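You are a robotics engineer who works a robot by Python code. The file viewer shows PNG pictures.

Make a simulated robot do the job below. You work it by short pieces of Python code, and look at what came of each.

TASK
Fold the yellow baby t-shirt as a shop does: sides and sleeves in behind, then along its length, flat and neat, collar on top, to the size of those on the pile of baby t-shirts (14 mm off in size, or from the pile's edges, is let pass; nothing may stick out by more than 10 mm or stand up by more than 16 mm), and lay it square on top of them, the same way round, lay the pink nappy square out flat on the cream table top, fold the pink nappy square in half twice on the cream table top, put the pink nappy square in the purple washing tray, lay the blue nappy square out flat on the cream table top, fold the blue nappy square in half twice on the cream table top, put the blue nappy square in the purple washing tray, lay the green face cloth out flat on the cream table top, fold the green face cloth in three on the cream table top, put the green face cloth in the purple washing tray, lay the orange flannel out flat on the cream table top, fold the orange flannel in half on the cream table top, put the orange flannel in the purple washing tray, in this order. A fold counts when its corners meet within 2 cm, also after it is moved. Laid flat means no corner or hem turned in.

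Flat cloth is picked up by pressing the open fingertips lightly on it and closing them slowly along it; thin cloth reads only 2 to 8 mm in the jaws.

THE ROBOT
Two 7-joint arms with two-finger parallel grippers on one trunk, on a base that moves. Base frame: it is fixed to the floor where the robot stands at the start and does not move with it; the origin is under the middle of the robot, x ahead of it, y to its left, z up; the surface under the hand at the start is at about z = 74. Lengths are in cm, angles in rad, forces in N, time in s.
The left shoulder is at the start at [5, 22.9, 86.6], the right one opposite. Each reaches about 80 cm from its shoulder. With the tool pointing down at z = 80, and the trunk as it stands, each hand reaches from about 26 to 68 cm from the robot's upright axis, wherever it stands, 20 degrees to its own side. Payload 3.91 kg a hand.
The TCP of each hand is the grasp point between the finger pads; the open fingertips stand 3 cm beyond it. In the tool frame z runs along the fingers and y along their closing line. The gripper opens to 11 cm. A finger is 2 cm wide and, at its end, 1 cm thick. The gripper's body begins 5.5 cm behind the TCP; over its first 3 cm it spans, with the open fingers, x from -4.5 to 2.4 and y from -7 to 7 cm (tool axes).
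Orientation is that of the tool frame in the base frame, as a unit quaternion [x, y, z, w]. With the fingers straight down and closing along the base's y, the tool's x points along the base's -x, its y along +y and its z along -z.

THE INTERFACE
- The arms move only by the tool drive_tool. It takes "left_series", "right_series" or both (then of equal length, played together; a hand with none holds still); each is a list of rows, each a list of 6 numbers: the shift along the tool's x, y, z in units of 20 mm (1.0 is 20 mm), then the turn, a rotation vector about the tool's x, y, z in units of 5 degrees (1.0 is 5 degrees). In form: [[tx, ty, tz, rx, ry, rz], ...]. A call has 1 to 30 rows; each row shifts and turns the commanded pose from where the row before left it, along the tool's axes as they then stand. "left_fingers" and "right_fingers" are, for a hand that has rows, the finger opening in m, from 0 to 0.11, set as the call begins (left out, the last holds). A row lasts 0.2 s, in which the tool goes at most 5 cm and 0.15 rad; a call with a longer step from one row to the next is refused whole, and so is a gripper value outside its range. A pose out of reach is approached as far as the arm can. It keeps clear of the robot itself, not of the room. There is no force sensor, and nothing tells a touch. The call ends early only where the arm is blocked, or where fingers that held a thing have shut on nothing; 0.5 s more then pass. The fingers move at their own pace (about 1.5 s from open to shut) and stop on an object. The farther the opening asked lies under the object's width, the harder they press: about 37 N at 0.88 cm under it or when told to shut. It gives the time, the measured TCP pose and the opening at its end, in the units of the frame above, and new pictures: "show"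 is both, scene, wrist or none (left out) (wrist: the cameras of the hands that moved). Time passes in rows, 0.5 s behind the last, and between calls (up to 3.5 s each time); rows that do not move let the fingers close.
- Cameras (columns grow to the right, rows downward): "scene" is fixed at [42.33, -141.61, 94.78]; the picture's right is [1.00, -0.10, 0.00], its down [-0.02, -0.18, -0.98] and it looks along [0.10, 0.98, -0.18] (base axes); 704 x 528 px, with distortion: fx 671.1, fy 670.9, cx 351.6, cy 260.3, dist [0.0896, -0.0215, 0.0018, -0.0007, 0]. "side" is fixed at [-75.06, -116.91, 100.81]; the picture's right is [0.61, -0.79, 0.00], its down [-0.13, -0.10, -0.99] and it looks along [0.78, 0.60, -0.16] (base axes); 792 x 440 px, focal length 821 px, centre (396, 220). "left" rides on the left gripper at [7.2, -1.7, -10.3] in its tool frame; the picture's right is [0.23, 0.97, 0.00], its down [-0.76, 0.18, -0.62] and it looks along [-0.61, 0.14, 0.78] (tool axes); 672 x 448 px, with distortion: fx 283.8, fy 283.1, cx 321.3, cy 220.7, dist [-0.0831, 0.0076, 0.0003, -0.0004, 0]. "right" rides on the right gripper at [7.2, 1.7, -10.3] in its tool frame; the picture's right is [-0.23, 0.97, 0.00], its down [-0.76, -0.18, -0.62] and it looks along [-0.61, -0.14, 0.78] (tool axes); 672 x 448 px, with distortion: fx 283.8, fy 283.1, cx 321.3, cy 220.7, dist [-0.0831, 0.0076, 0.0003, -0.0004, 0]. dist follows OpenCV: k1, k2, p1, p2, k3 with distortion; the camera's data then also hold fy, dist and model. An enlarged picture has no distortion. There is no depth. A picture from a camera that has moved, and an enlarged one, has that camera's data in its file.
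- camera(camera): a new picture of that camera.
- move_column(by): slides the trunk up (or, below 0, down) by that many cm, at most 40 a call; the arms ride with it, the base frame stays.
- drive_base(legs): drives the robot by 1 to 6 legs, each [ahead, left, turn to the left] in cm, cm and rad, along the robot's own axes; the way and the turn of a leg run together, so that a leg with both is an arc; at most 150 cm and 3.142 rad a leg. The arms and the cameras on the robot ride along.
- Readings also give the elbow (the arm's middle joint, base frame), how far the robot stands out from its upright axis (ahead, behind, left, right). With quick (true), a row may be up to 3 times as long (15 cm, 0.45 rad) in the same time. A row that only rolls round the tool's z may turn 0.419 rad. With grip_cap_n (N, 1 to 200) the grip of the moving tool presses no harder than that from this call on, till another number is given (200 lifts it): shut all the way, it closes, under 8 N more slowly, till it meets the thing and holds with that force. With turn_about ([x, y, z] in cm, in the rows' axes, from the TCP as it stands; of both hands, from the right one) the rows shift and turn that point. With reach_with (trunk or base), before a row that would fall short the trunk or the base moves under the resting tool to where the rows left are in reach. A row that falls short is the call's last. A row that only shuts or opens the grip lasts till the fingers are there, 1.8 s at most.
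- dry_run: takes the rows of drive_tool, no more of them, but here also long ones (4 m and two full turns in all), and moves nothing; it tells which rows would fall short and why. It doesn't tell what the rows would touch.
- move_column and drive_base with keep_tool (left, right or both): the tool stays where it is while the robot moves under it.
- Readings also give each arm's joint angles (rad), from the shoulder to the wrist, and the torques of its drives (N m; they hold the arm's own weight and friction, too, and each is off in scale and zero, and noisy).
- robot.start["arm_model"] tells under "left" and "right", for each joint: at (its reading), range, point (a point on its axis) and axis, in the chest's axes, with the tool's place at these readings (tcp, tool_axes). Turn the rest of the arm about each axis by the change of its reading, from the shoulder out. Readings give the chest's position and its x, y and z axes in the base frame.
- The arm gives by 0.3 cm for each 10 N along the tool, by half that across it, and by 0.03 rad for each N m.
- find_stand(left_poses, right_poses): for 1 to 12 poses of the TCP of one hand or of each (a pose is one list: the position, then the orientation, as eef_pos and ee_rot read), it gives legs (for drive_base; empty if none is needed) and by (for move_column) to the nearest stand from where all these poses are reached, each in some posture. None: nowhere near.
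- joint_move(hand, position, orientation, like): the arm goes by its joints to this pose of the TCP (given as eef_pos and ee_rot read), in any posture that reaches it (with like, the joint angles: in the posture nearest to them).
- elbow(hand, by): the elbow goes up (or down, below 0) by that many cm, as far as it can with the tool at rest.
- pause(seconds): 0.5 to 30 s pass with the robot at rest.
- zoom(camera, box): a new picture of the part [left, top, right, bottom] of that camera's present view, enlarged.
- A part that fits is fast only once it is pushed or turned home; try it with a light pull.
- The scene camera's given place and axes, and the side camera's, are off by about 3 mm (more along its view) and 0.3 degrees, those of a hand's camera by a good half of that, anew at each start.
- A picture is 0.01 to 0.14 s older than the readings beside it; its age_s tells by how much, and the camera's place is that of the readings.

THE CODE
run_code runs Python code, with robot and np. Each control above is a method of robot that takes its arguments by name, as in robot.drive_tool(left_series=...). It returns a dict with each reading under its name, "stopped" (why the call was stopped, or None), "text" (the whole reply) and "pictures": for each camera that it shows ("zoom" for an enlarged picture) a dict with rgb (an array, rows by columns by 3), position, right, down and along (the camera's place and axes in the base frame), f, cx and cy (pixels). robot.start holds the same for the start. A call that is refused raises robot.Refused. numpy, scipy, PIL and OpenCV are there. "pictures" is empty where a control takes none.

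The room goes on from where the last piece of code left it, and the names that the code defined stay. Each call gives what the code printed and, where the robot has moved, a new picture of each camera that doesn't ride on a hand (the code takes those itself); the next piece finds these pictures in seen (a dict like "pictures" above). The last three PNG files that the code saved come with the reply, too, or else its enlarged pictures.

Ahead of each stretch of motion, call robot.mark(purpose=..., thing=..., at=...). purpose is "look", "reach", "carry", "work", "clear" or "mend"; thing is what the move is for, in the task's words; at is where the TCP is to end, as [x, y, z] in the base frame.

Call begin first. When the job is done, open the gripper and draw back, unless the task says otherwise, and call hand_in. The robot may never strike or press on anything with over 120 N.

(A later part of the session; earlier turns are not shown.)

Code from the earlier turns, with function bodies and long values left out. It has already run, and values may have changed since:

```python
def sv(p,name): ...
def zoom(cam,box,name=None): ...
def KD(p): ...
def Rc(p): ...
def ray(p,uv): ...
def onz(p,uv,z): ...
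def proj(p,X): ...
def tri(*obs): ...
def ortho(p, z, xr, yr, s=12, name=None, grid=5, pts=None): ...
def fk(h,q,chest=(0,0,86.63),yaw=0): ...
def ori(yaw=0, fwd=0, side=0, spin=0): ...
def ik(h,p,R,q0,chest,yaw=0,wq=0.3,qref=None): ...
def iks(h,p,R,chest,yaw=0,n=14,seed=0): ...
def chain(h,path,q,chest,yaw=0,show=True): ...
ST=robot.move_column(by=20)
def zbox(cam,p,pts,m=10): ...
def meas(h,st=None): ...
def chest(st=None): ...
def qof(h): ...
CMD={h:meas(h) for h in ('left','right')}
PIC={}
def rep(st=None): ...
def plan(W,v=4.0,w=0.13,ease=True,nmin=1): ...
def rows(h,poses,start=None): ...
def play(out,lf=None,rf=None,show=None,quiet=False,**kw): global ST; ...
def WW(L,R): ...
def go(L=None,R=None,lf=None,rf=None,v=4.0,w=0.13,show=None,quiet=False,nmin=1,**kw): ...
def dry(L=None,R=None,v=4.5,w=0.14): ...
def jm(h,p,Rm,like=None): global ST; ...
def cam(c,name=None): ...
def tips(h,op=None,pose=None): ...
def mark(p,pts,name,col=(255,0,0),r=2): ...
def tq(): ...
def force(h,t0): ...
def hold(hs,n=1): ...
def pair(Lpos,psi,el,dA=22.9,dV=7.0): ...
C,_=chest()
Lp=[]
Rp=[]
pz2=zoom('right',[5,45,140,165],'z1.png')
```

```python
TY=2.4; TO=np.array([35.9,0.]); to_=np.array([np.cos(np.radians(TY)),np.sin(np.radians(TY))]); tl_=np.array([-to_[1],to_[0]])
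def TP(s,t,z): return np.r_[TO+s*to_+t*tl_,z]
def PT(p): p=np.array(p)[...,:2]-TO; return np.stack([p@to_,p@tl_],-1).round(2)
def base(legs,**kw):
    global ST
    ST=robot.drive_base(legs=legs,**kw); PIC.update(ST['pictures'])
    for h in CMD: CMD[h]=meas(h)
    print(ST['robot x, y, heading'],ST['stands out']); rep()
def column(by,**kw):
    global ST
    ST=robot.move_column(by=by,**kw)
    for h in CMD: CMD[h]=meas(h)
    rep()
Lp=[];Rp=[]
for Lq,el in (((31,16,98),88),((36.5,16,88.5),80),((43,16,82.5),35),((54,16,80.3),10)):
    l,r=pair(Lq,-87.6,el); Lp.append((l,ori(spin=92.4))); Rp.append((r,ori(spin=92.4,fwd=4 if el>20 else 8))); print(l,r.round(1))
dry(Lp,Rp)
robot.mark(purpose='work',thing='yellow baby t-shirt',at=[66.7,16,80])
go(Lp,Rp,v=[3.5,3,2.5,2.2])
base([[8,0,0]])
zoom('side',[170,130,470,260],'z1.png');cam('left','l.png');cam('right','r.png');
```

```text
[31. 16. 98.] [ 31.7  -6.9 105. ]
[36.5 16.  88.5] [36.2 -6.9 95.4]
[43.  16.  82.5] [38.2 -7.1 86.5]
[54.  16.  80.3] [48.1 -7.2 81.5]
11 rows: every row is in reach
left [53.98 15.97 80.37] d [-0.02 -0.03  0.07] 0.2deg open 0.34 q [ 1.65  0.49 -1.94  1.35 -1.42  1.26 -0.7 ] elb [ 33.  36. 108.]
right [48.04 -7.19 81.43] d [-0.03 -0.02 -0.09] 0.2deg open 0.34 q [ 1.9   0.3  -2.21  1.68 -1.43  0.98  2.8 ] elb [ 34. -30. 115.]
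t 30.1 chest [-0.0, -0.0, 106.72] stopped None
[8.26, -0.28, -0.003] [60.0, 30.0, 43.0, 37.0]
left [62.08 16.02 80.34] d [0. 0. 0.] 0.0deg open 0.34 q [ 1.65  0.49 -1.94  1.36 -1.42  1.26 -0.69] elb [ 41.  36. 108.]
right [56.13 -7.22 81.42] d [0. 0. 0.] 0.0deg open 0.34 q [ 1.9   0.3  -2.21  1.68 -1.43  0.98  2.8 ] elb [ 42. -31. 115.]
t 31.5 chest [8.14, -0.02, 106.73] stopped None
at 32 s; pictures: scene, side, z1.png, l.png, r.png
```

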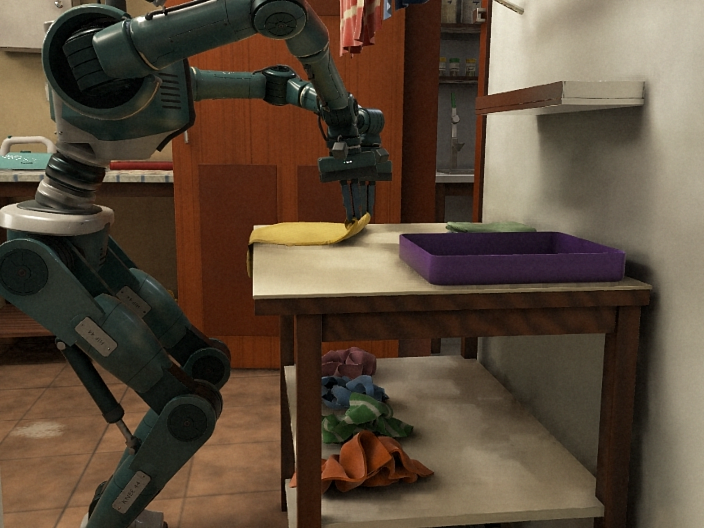

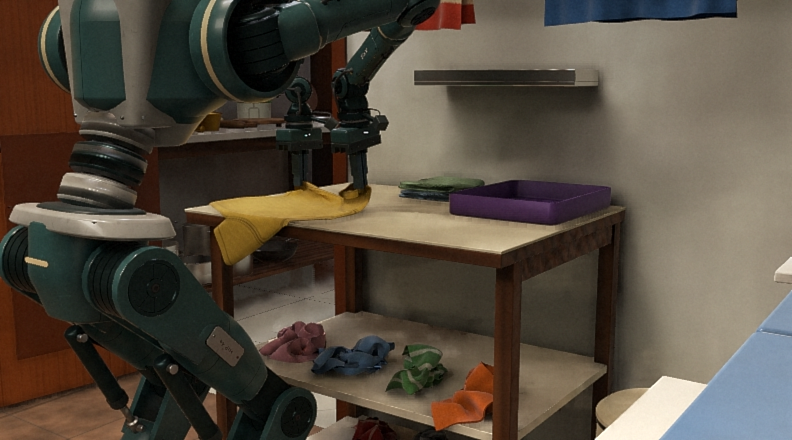

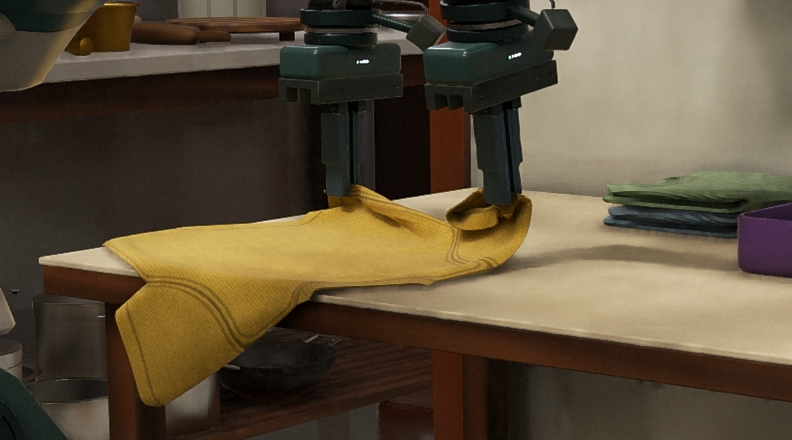

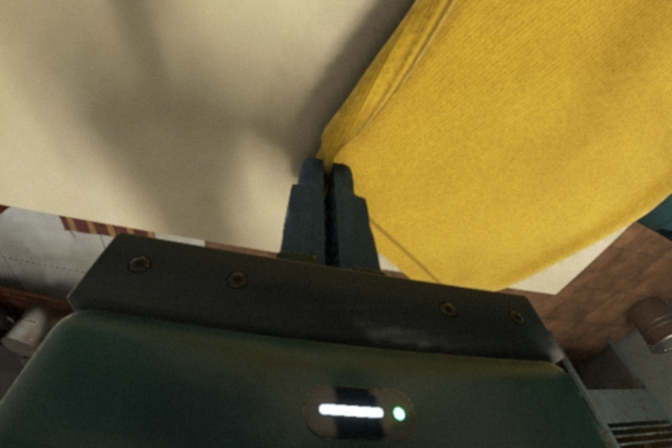

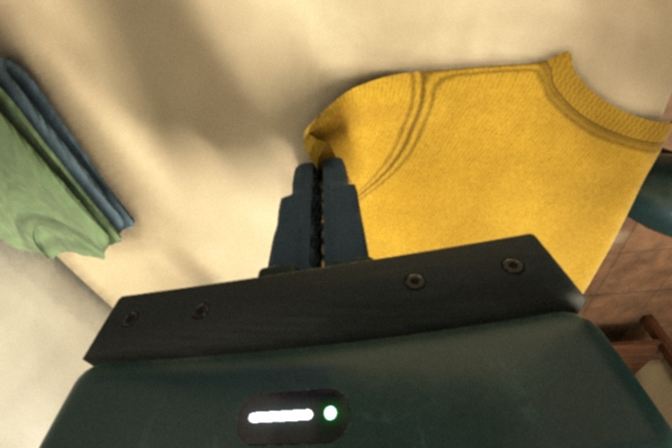

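```python
Lp=[((62.6,16,80.2),ori(spin=92.4)),((66.7,16.1,79.8),ori(spin=92.4))]
Rp=[((70.0,-6.7,81.2),ori(spin=92.4,fwd=10)),((74.7,-6.5,81.6),ori(spin=92.4,fwd=18))]
dry(Lp,Rp)
robot.mark(purpose='work',thing='yellow baby t-shirt',at=[74.7,-6.5,81.6])
go(Lp,Rp,v=[2.2,1.5],show='wrist')
zoom('side',[170,130,470,260],'z1.png');sv(PIC['left'],'l.png');sv(PIC['right'],'r.png')
```

```text
6 rows: every row is in reach
left [66.66 16.05 79.86] d [-0.04 -0.05  0.06] 0.2deg open 0.34 q [ 1.59  0.37 -1.91  1.07 -1.39  1.3  -0.86] elb [ 43.  32. 107.]
right [74.73 -6.46 81.62] d [0.03 0.04 0.02] 0.2deg open 0.34 q [ 1.63  0.02 -2.1   0.72 -1.33  1.03  2.23] elb [ 44. -22. 107.]
t 34.5 chest [8.16, -0.02, 106.73] stopped None
at 35 s; pictures: scene, side, z1.png, l.png, r.png
```

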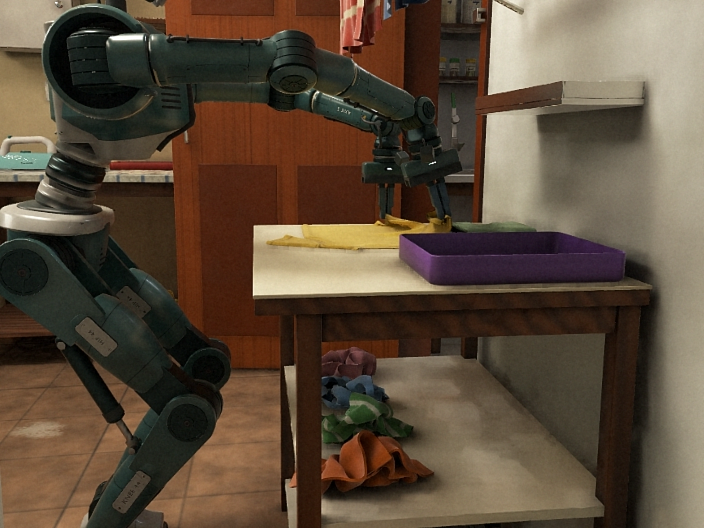

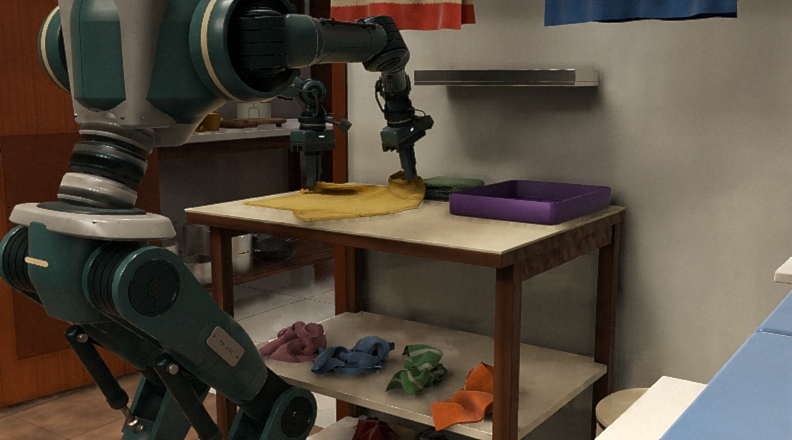

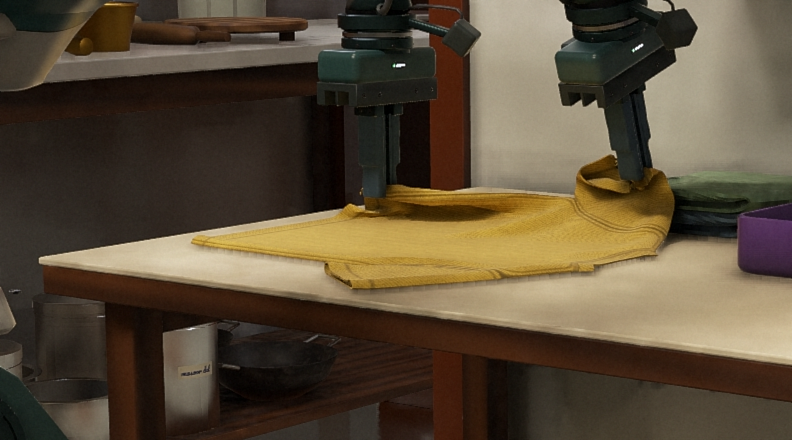

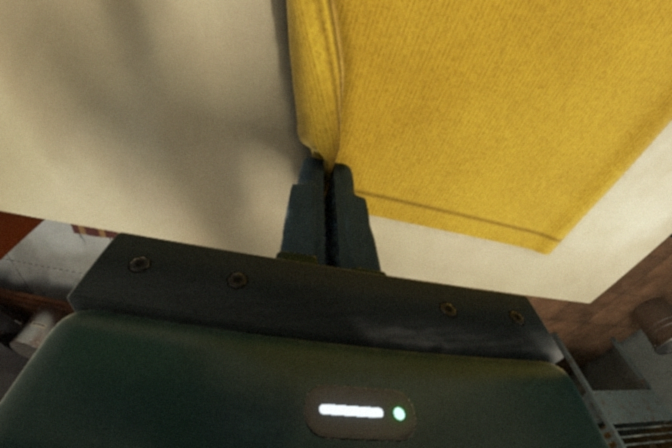

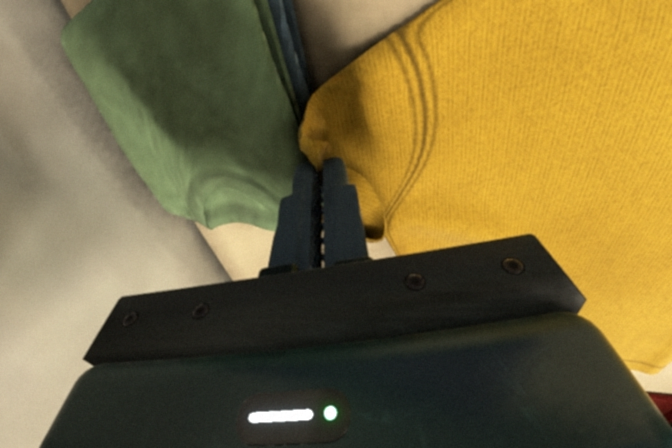

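```python
sd=zoom('side',[235,165,440,235],'z1.png'); sc=zoom('scene',[255,195,465,265],'z2.png')
print('hem near',onz(PIC['left'],(551,253),74.4),'side seam',onz(PIC['left'],(670,127),74.4),'hem',onz(PIC['left'],(372,216),74.4))
print('R: near underarm?',onz(PIC['right'],(660,372),74.4),'far underarm',onz(PIC['right'],(386,235),74.6),'shoulder',onz(PIC['right'],(400,28),74.6))
ortho(PIC['left'],74.4,(33,80),(-22,27),16,'a.png',grid=2);
```

```text
hem near [45.78180734 19.14382547 74.4       ] side seam [45.87745939  7.57879145 74.4       ] hem [61.95083747 19.61237049 74.4       ]
R: near underarm? [47.33180903 17.06668126 74.4       ] far underarm [73.22432722  1.46085281 74.6       ] shoulder [ 71.81897393 -12.32791212  74.6       ]
at 35 s; pictures: z1.png, z2.png, a.png
```

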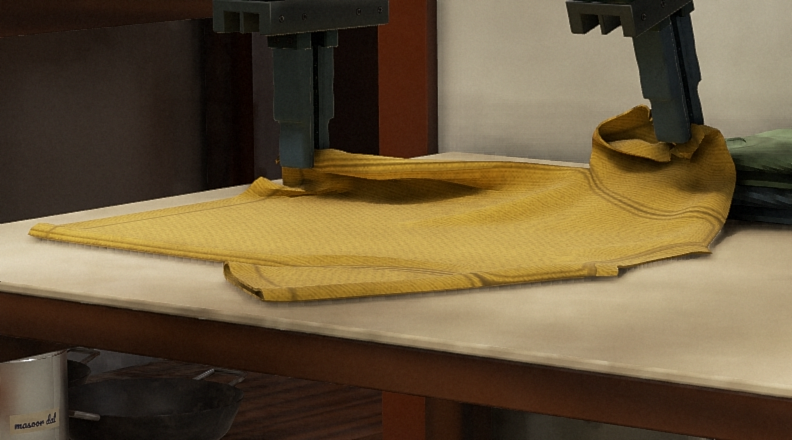

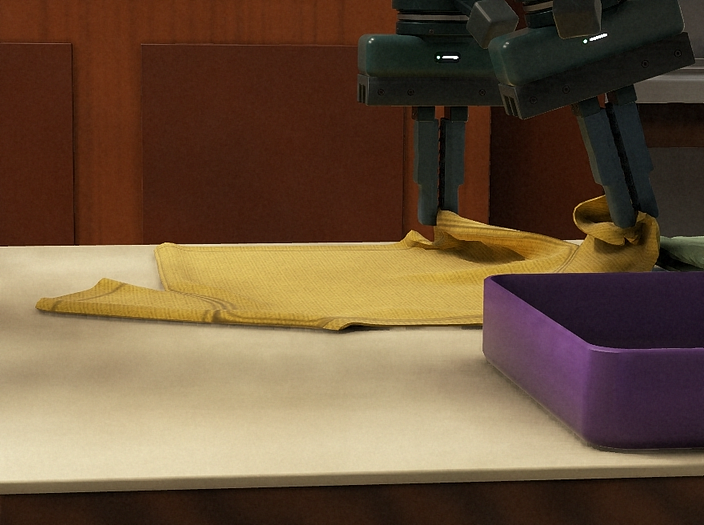

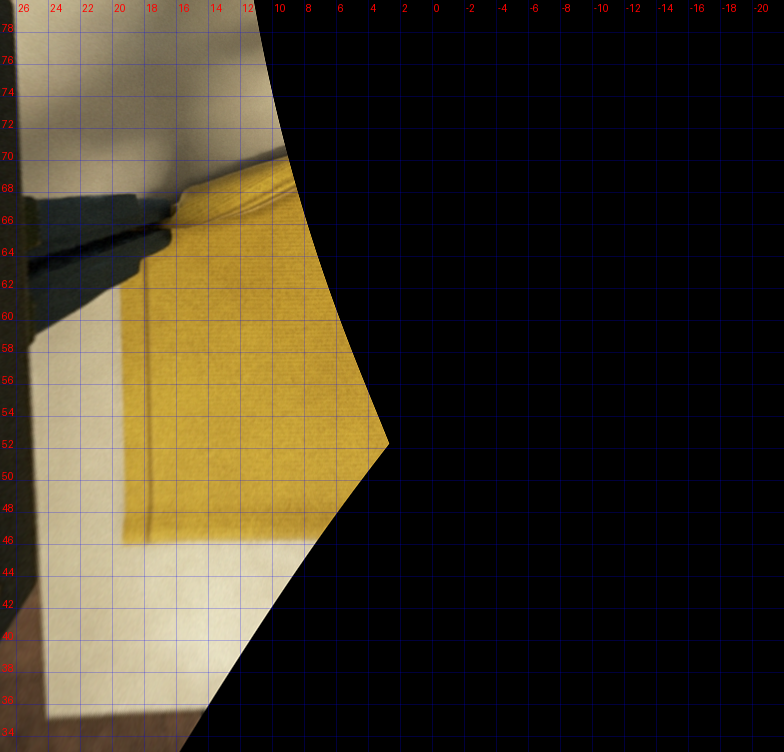

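```python
o0=ori(spin=91)
Lp=[((66.5,16.2,79.6),o0),((65.2,16.3,79.3),o0),((64.3,16.3,78.8),o0),((63.8,16.3,78.5),o0)]
Rp=[((70.5,-6.4,83.5),ori(spin=91,fwd=8)),((63.5,-6.3,83.8),o0),((58.5,-6.3,81),o0),((56.8,-6.3,79.0),o0)]
dry(Lp,Rp)
robot.mark(purpose='work',thing='yellow baby t-shirt',at=[56.8,-6.3,79])
go(Lp,Rp,v=[2,2,2,1.2],show='wrist')
sd=zoom('side',[235,165,440,235],'z1.png');sv(PIC['left'],'l.png');sv(PIC['right'],'r.png')
```

```text
6 rows: every row is in reach
left [63.83 16.26 78.53] d [ 0.03 -0.04  0.03] 0.2deg open 0.34 q [ 1.6   0.45 -1.93  1.24 -1.43  1.25 -0.78] elb [ 42.  35. 107.]
right [56.76 -6.31 78.94] d [-0.04 -0.01 -0.06] 0.3deg open 0.34 q [ 1.78  0.26 -2.16  1.49 -1.29  1.06  2.65] elb [ 43. -29. 112.]
t 37.6 chest [8.16, -0.02, 106.75] stopped None
at 38 s; pictures: scene, side, z1.png, l.png, r.png
```

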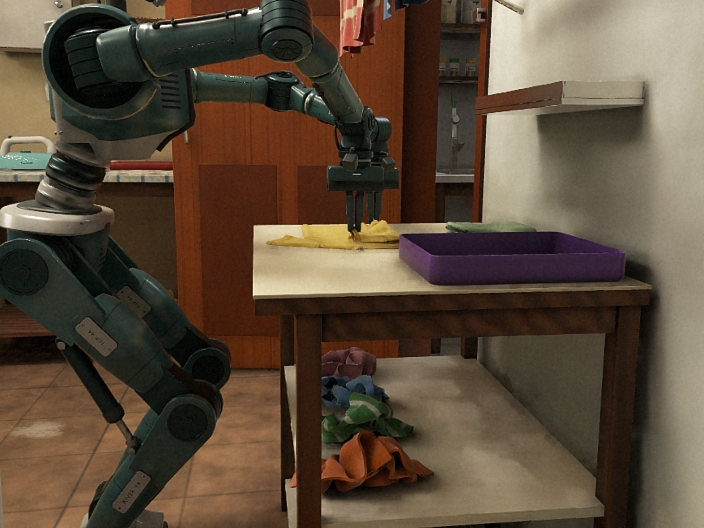

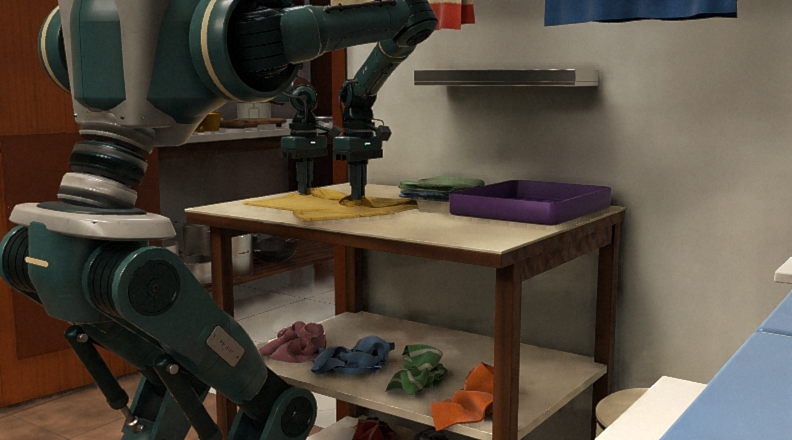

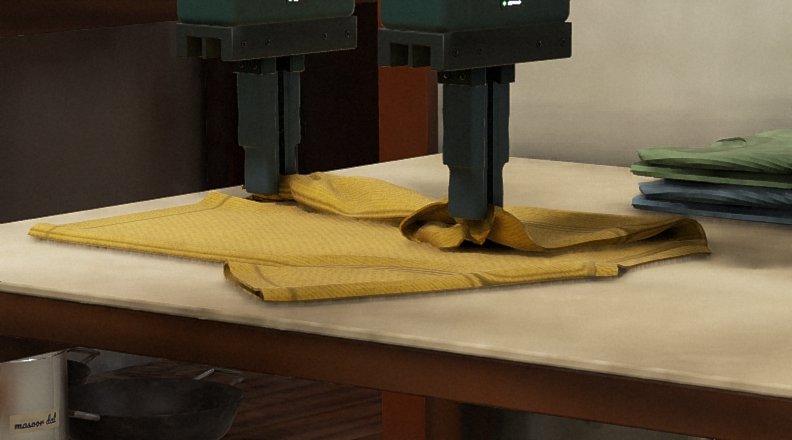

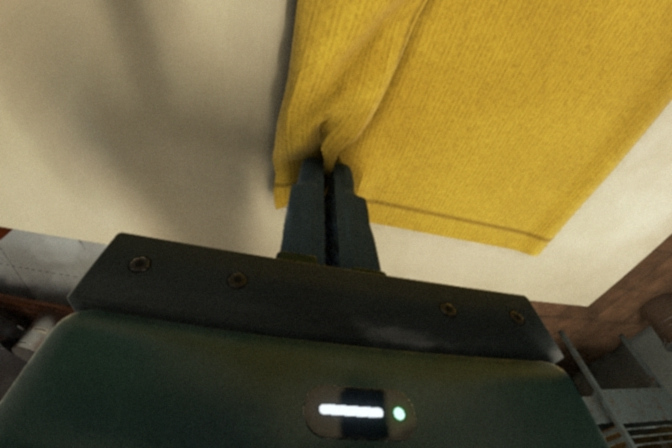

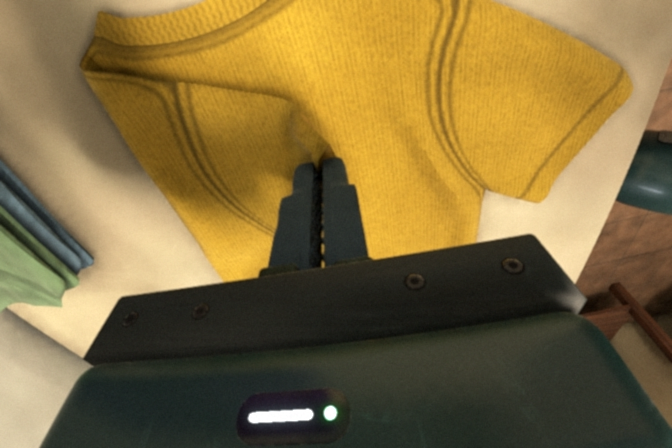

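```python
ortho(PIC['left'],74.7,(34,74),(-20,26),17,'a.png',grid=2);ortho(PIC['right'],74.7,(34,74),(-20,26),17,'b.png',grid=2)
zoom('scene',[255,195,425,265],'z2.png');
```

```text
at 38 s; pictures: a.png, b.png, z2.png
```

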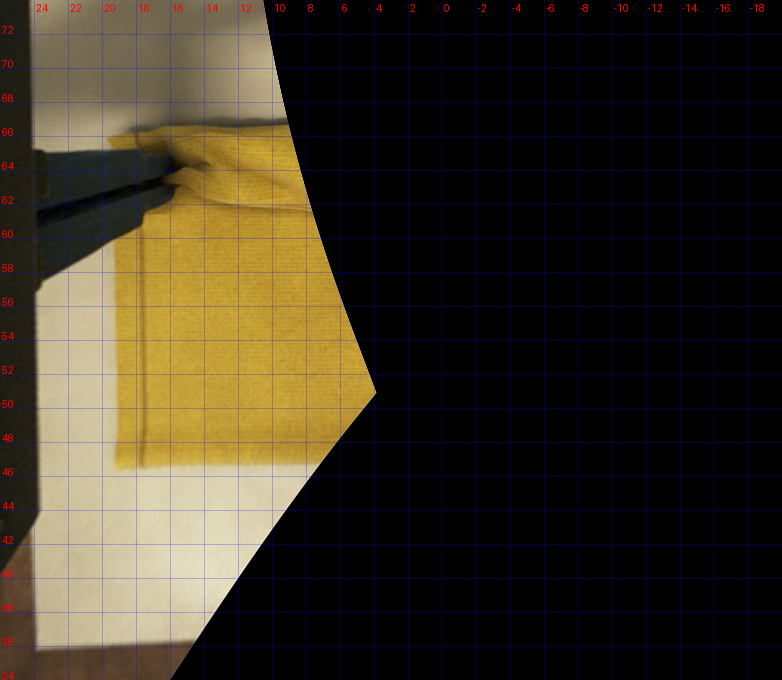

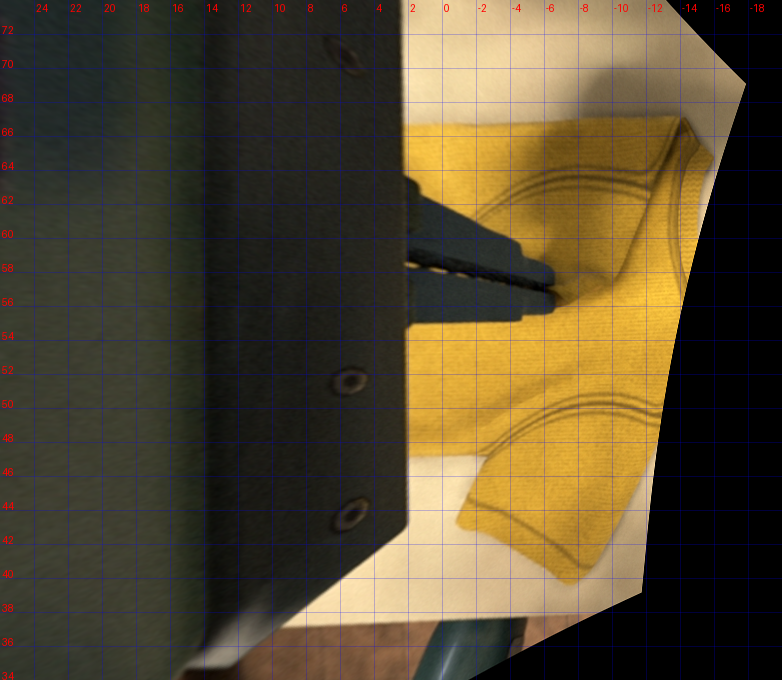

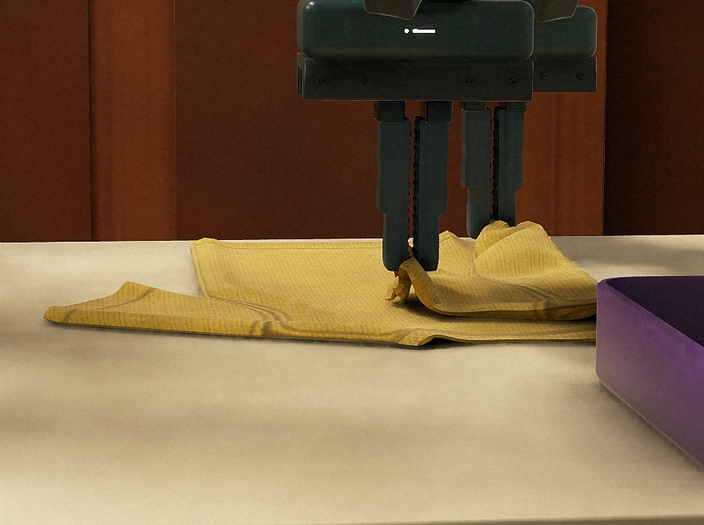

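```python
go([(63.8,16.3,78.8)],[(58.3,-6.3,79.4)],v=0.8,quiet=True)
robot.mark(purpose='clear',thing='yellow baby t-shirt',at=[58.3,-6.3,80])
play({'left':[CMD['left']]*3,'right':[CMD['right']]*3},lf=4,rf=4,show='wrist')
sd=zoom('side',[235,165,440,235],'z1.png');sv(PIC['left'],'l.png');sv(PIC['right'],'r.png')
```

```text
left [63.79 16.23 78.81] d [-0.01 -0.07  0.01] 0.2deg open 4.03 q [ 1.6   0.45 -1.93  1.25 -1.43  1.25 -0.78] elb [ 42.  35. 107.]
right [58.31 -6.27 79.47] d [0.01 0.03 0.07] 0.3deg open 4.03 q [ 1.77  0.24 -2.14  1.42 -1.27  1.09  2.6 ] elb [ 43. -29. 112.]
t 39.8 chest [8.16, -0.02, 106.74] stopped None
at 40 s; pictures: scene, side, z1.png, l.png, r.png
```

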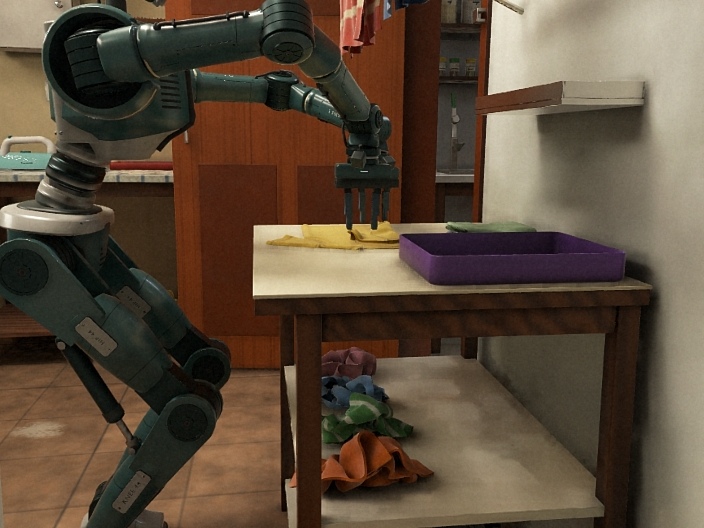

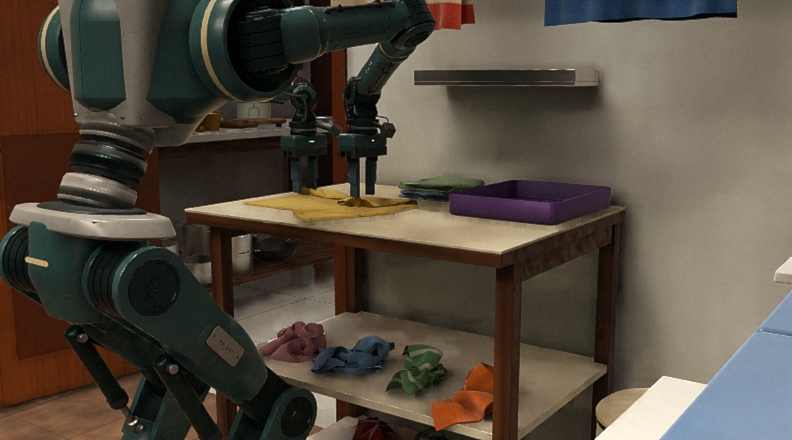

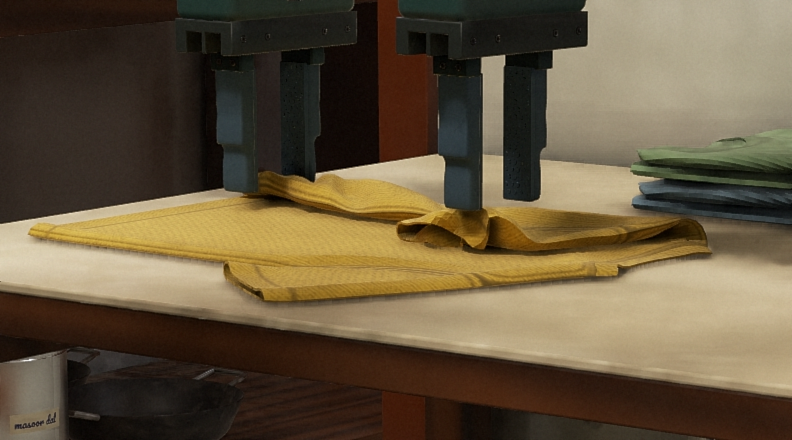

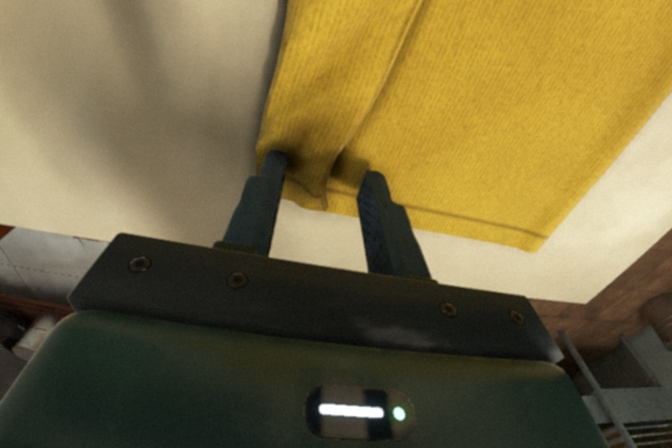

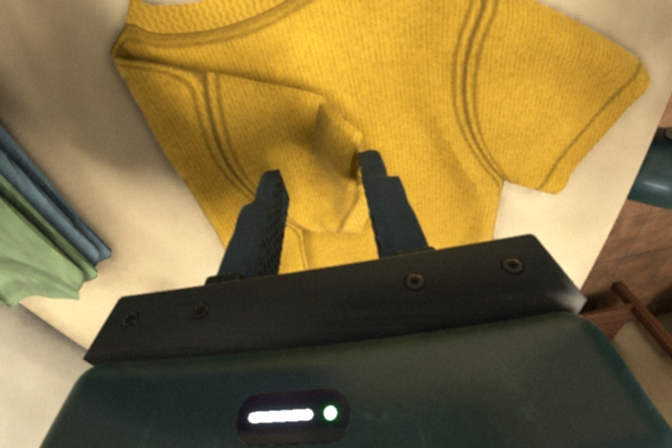

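```python
zoom('left',[220,90,420,230],'z1.png');zoom('right',[230,80,430,250],'z2.png');zoom('side',[280,175,412,225],'z3.png');
```

```text
at 40 s; pictures: z1.png, z2.png, z3.png
```

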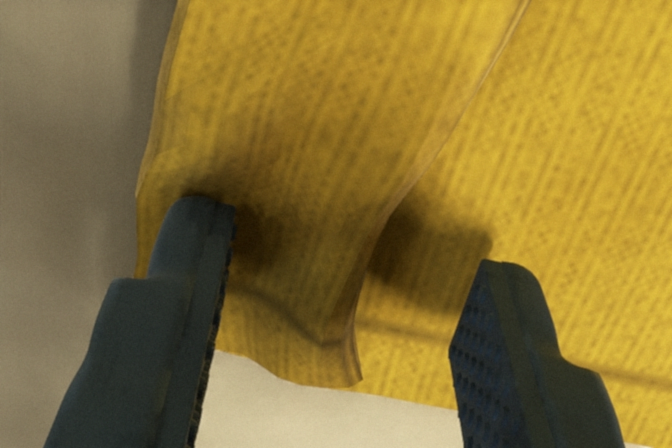

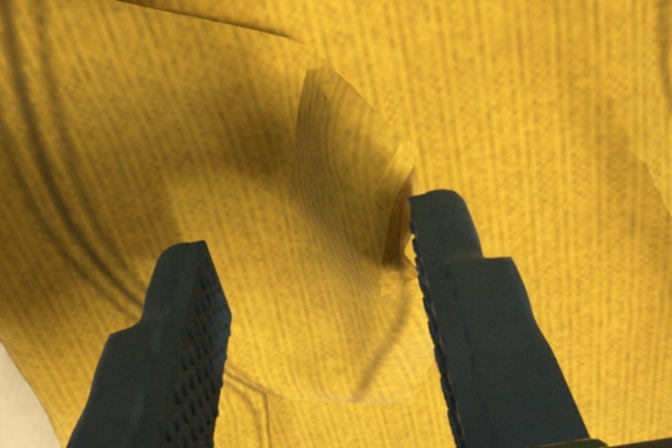

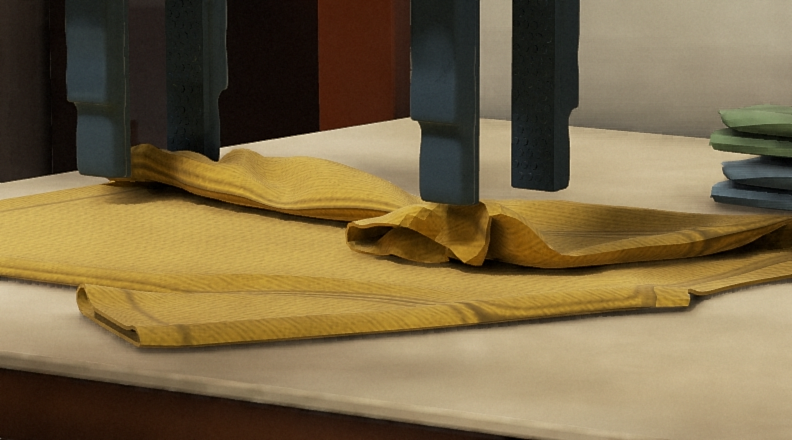

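```python
zoom('scene',[300,200,417,260],'z1.png');
```

```text
at 40 s; pictures: z1.png
```

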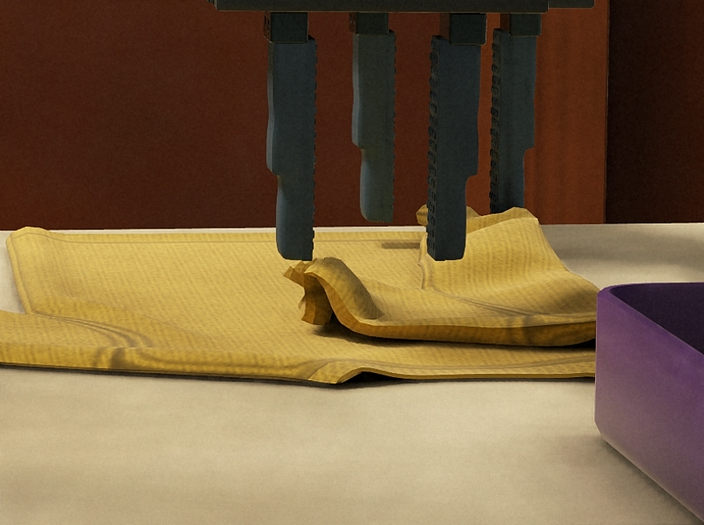

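```python
robot.mark(purpose='work',thing='yellow baby t-shirt',at=[57.3,-6.6,77.4])
go([(63.3,16.5,78.0)],[(58.5,-6.6,77.45)],v=0.7)
go([(63.3,16.5,77.9)],[(57.5,-6.6,77.45)],rf=6,v=0.5,show='wrist')
zoom('left',[220,90,420,230],'z1.png');zoom('right',[230,80,430,250],'z2.png');zoom('scene',[300,200,417,260],'z3.png');
```

```text
left [63.34 16.44 78.07] d [ 0.04 -0.06  0.07] 0.1deg open 4.03 q [ 1.59  0.46 -1.94  1.27 -1.44  1.24 -0.77] elb [ 42.  35. 107.]
right [58.47 -6.62 77.47] d [-0.03 -0.02  0.02] 0.3deg open 4.03 q [ 1.73  0.24 -2.16  1.4  -1.29  1.06  2.59] elb [ 44. -29. 111.]
t 41.2 chest [8.15, -0.02, 106.75] stopped None
left [63.34 16.44 78.03] d [ 0.04 -0.06  0.13] 0.2deg open 4.03 q [ 1.59  0.46 -1.94  1.27 -1.44  1.24 -0.77] elb [ 42.  35. 107.]
right [57.53 -6.6  77.46] d [0.03 0.   0.01] 0.3deg open 6.02 q [ 1.74  0.25 -2.16  1.45 -1.3   1.05  2.62] elb [ 43. -29. 111.]
t 42.0 chest [8.14, -0.03, 106.75] stopped None
at 42 s; pictures: scene, side, z1.png, z2.png, z3.png
```

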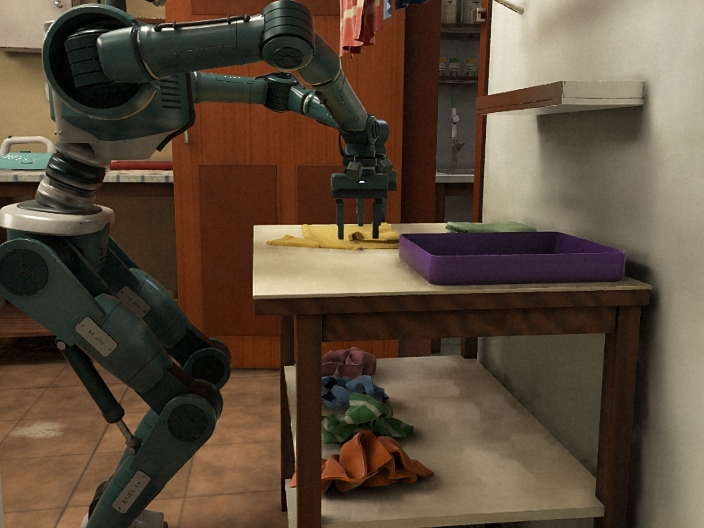

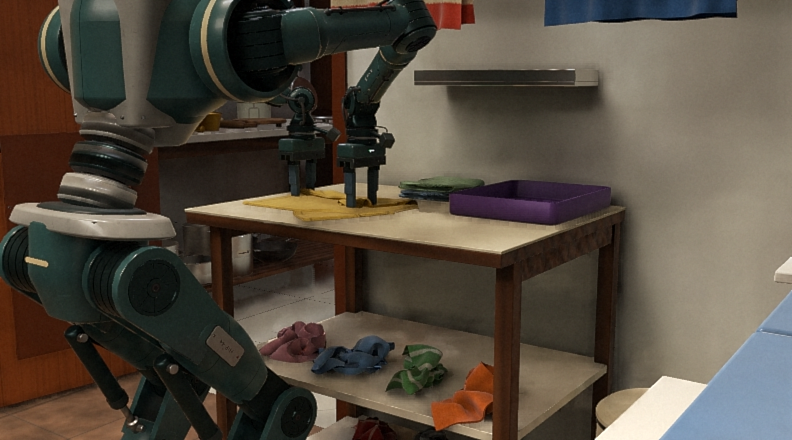

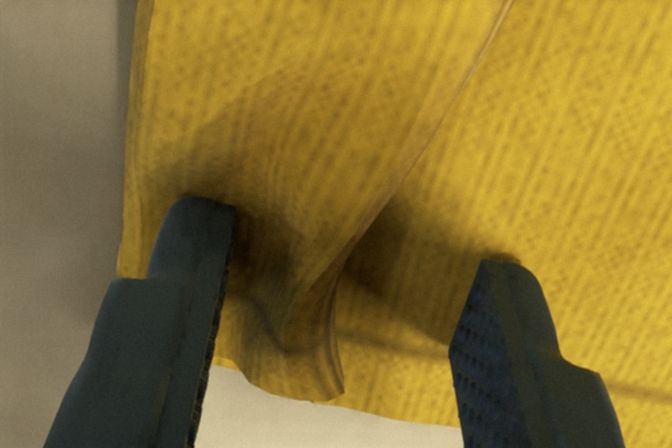

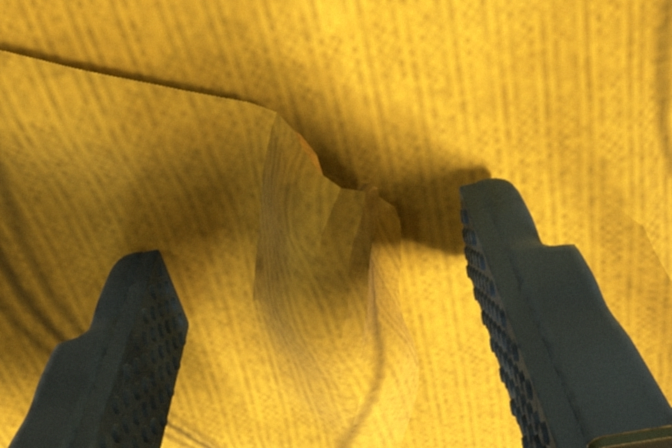

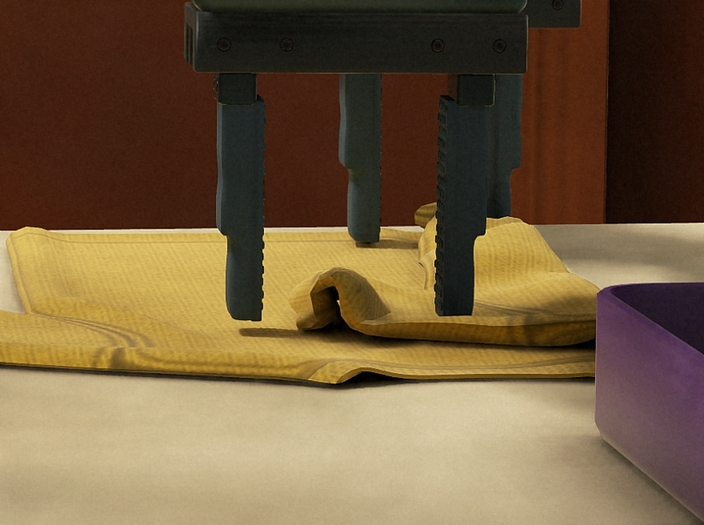

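```python
robot.mark(purpose='work',thing='yellow baby t-shirt',at=[53.4,-7,77.1])
go([(63.0,16.7,80.0),(61.6,17.0,80.0),(60.8,17.0,78.6),(60.2,17.0,77.85)],[(57.0,-6.7,79.3),(54.6,-7.0,79.4),(53.9,-7.0,78.0),(53.3,-7.0,77.1)],v=[1.2,1.2,0.8,0.5],show='wrist')
zoom('left',[190,90,420,250],'z1.png');zoom('right',[170,70,430,250],'z2.png');zoom('scene',[300,200,417,260],'z3.png');
```

```text
left [60.21 17.01 78.02] d [0.01 0.01 0.17] 0.3deg open 4.06 q [ 1.61  0.55 -1.95  1.45 -1.49  1.22 -0.67] elb [ 41.  37. 107.]
right [53.42 -6.93 77.31] d [0.12 0.07 0.21] 0.3deg open 6.05 q [ 1.78  0.29 -2.2   1.64 -1.38  1.    2.78] elb [ 43. -30. 112.]
t 44.5 chest [8.12, -0.02, 106.76] stopped None
at 45 s; pictures: scene, side, z1.png, z2.png, z3.png
```

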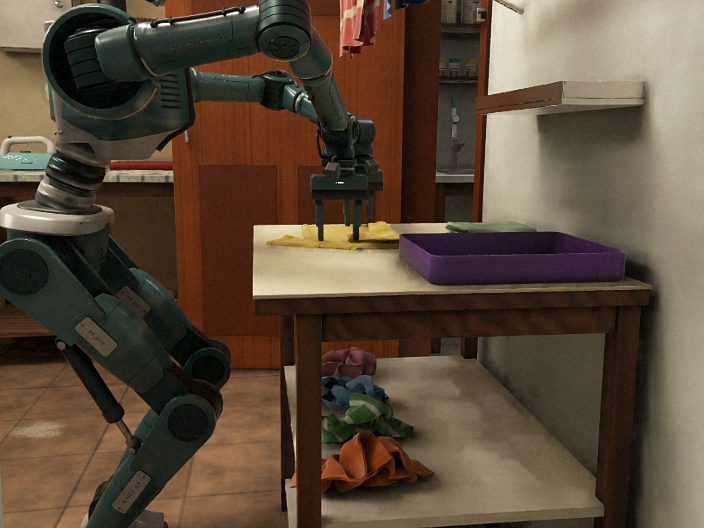

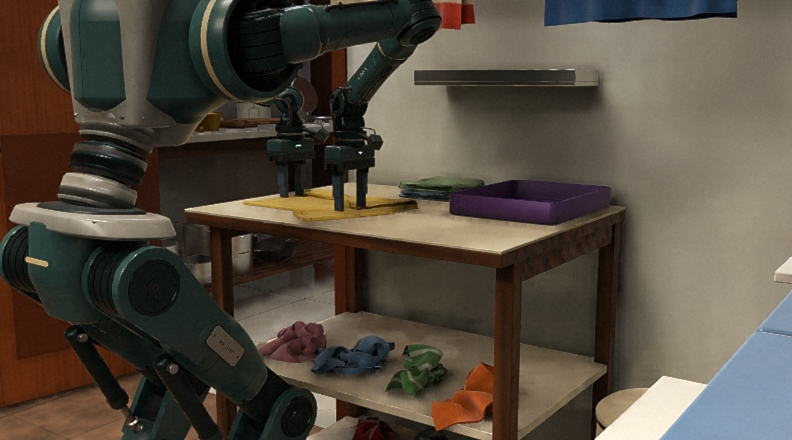

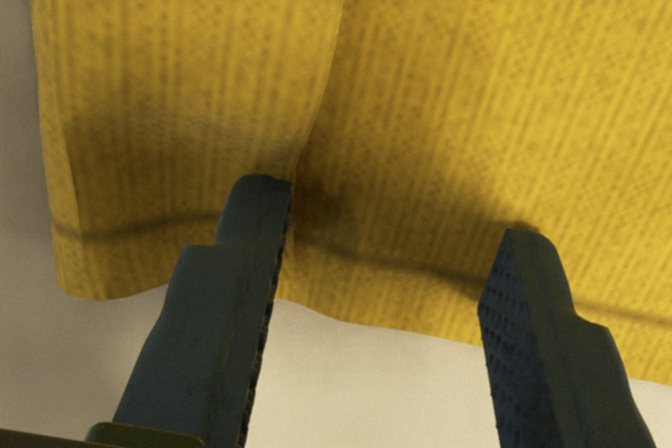

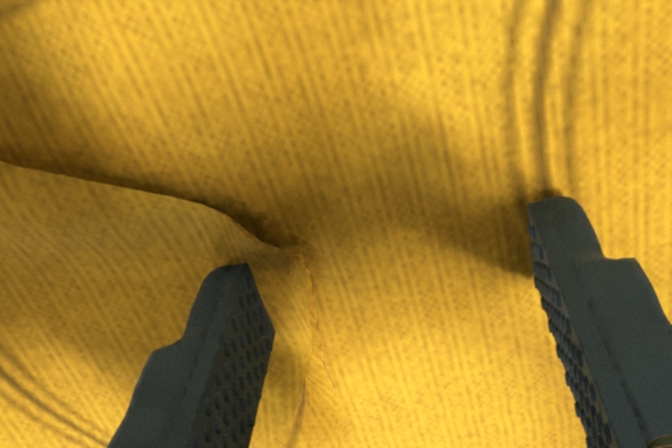

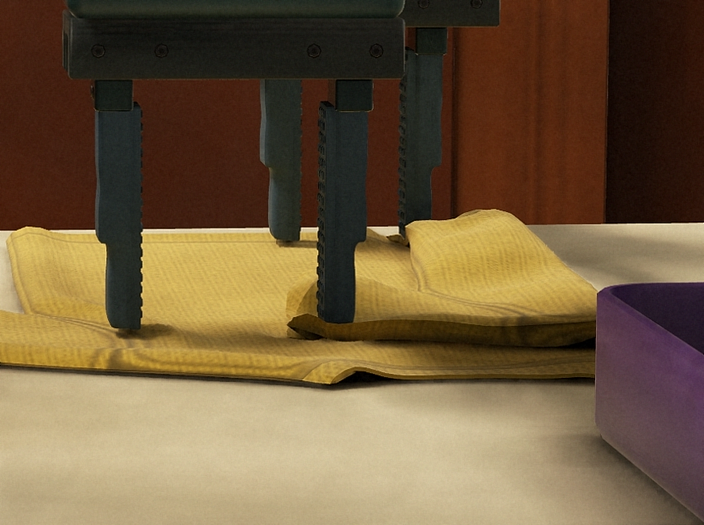

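```python
robot.mark(purpose='reach',thing='yellow baby t-shirt',at=[47,16.5,77.5])
go([(59.8,17,81),(51,15,86)],[(53,-7,80.5),(47,-8,85)],v=[1.8,3],show='wrist')
ortho(PIC['left'],74.7,(34,74),(-20,26),17,'a.png',grid=2);ortho(PIC['right'],74.7,(34,74),(-20,26),17,'b.png',grid=2)
sd=zoom('side',[235,165,440,235],'z1.png')
```

```text
left [50.98 14.95 86.06] d [-0.02 -0.05  0.06] 0.3deg open 4.03 q [ 1.82  0.68 -1.92  1.91 -1.46  1.32 -0.38] elb [ 38.  41. 112.]
right [46.97 -8.03 85.03] d [-0.03 -0.03  0.03] 0.0deg open 6.02 q [ 2.01  0.41 -2.15  1.97 -1.32  1.07  2.93] elb [ 40. -34. 118.]
t 46.4 chest [8.16, -0.02, 106.69] stopped None
at 46 s; pictures: scene, side, a.png, b.png, z1.png
```

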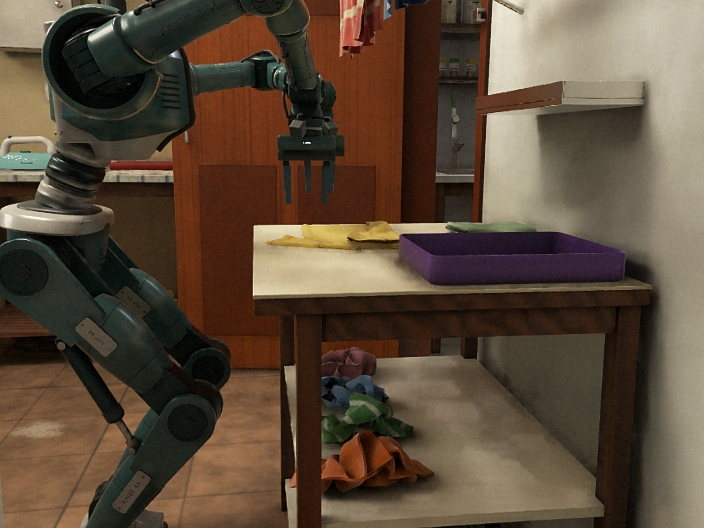

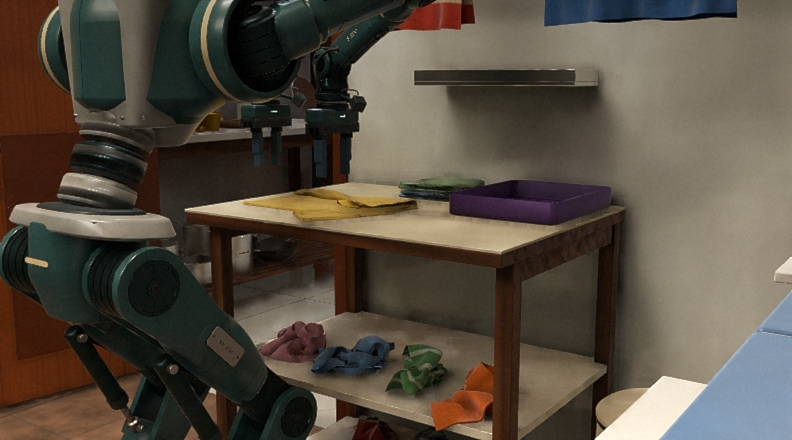

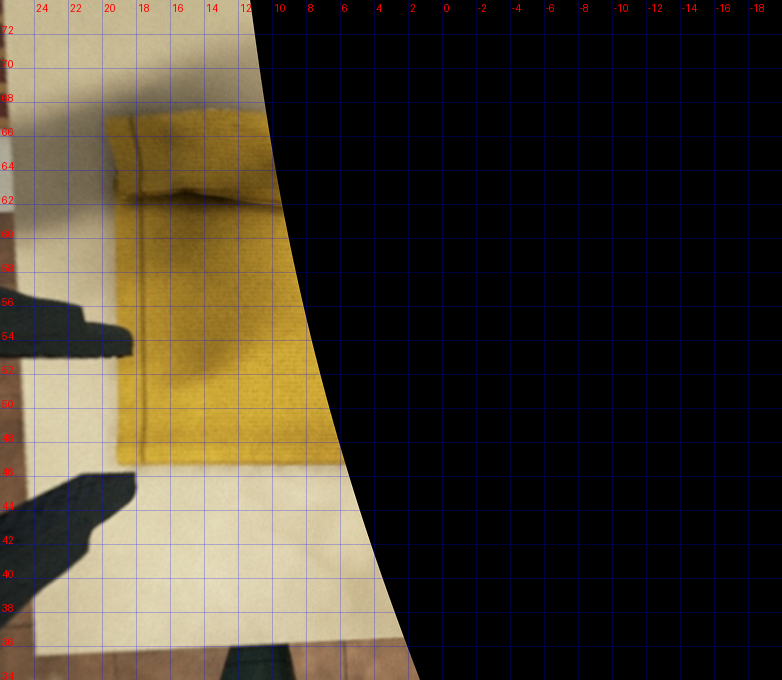

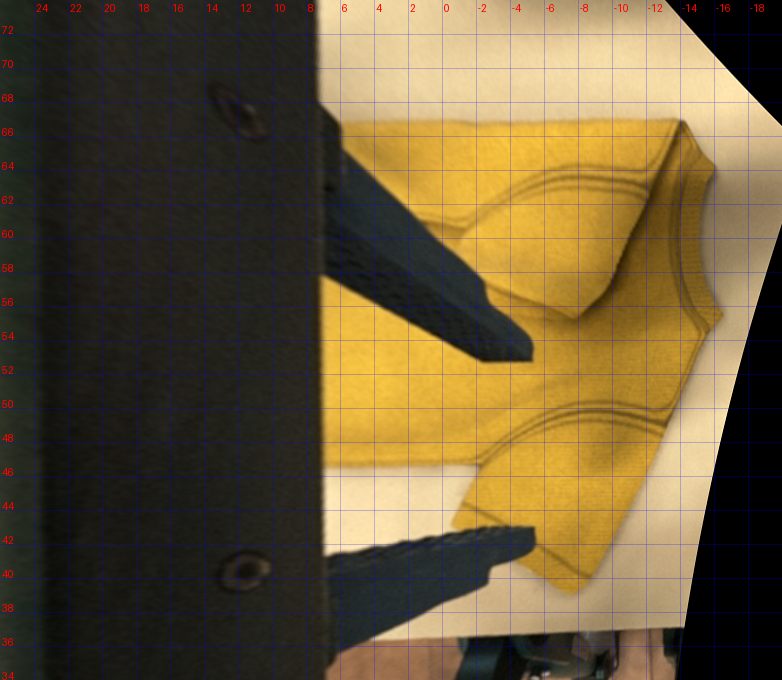

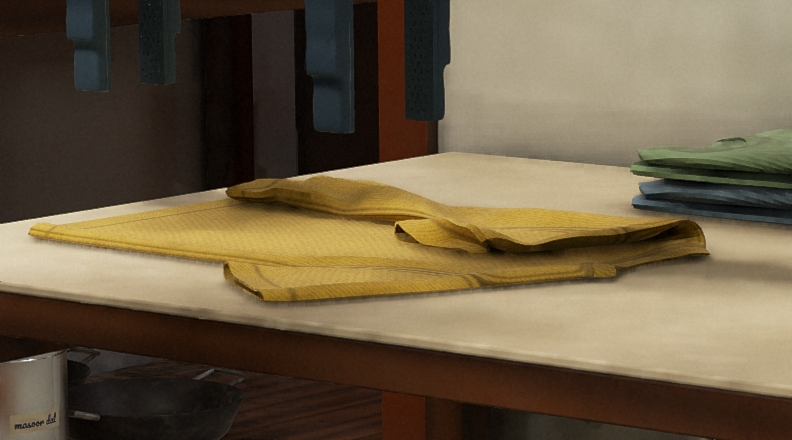

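```python
oL=ori(spin=90.5);oR=ori(spin=94)
Lp=[((48,16.6,80.5),oL),((47.6,16.8,78.6),oL),((47.6,16.8,77.5),oL)];Rp=[((41.8,-5.9,80),oR),((41.3,-5.8,78),oR),((41.3,-5.8,76.8),oR)]
dry(Lp,Rp)
go(Lp,Rp,lf=2.8,rf=3,v=[2.5,1.2,0.5],show='wrist')
zoom('left',[230,100,420,240],'z1.png');zoom('right',[230,100,420,240],'z2.png');sd=zoom('side',[235,175,367,230],'z3.png')
```

```text
4 rows: every row is in reach
left [47.59 16.79 77.58] d [-0.01 -0.01  0.08] 0.5deg open 2.83 q [ 1.69  0.73 -2.06  2.   -1.67  1.16 -0.29] elb [ 37.  42. 109.]
right [41.28 -5.81 76.95] d [-0.02 -0.01  0.15] 0.3deg open 2.91 q [ 0.99  0.48 -1.35  2.07 -2.05  1.74  2.99] elb [ 37. -35.  92.]
t 49.4 chest [8.13, -0.02, 106.73] stopped None
at 49 s; pictures: scene, side, z1.png, z2.png, z3.png
```

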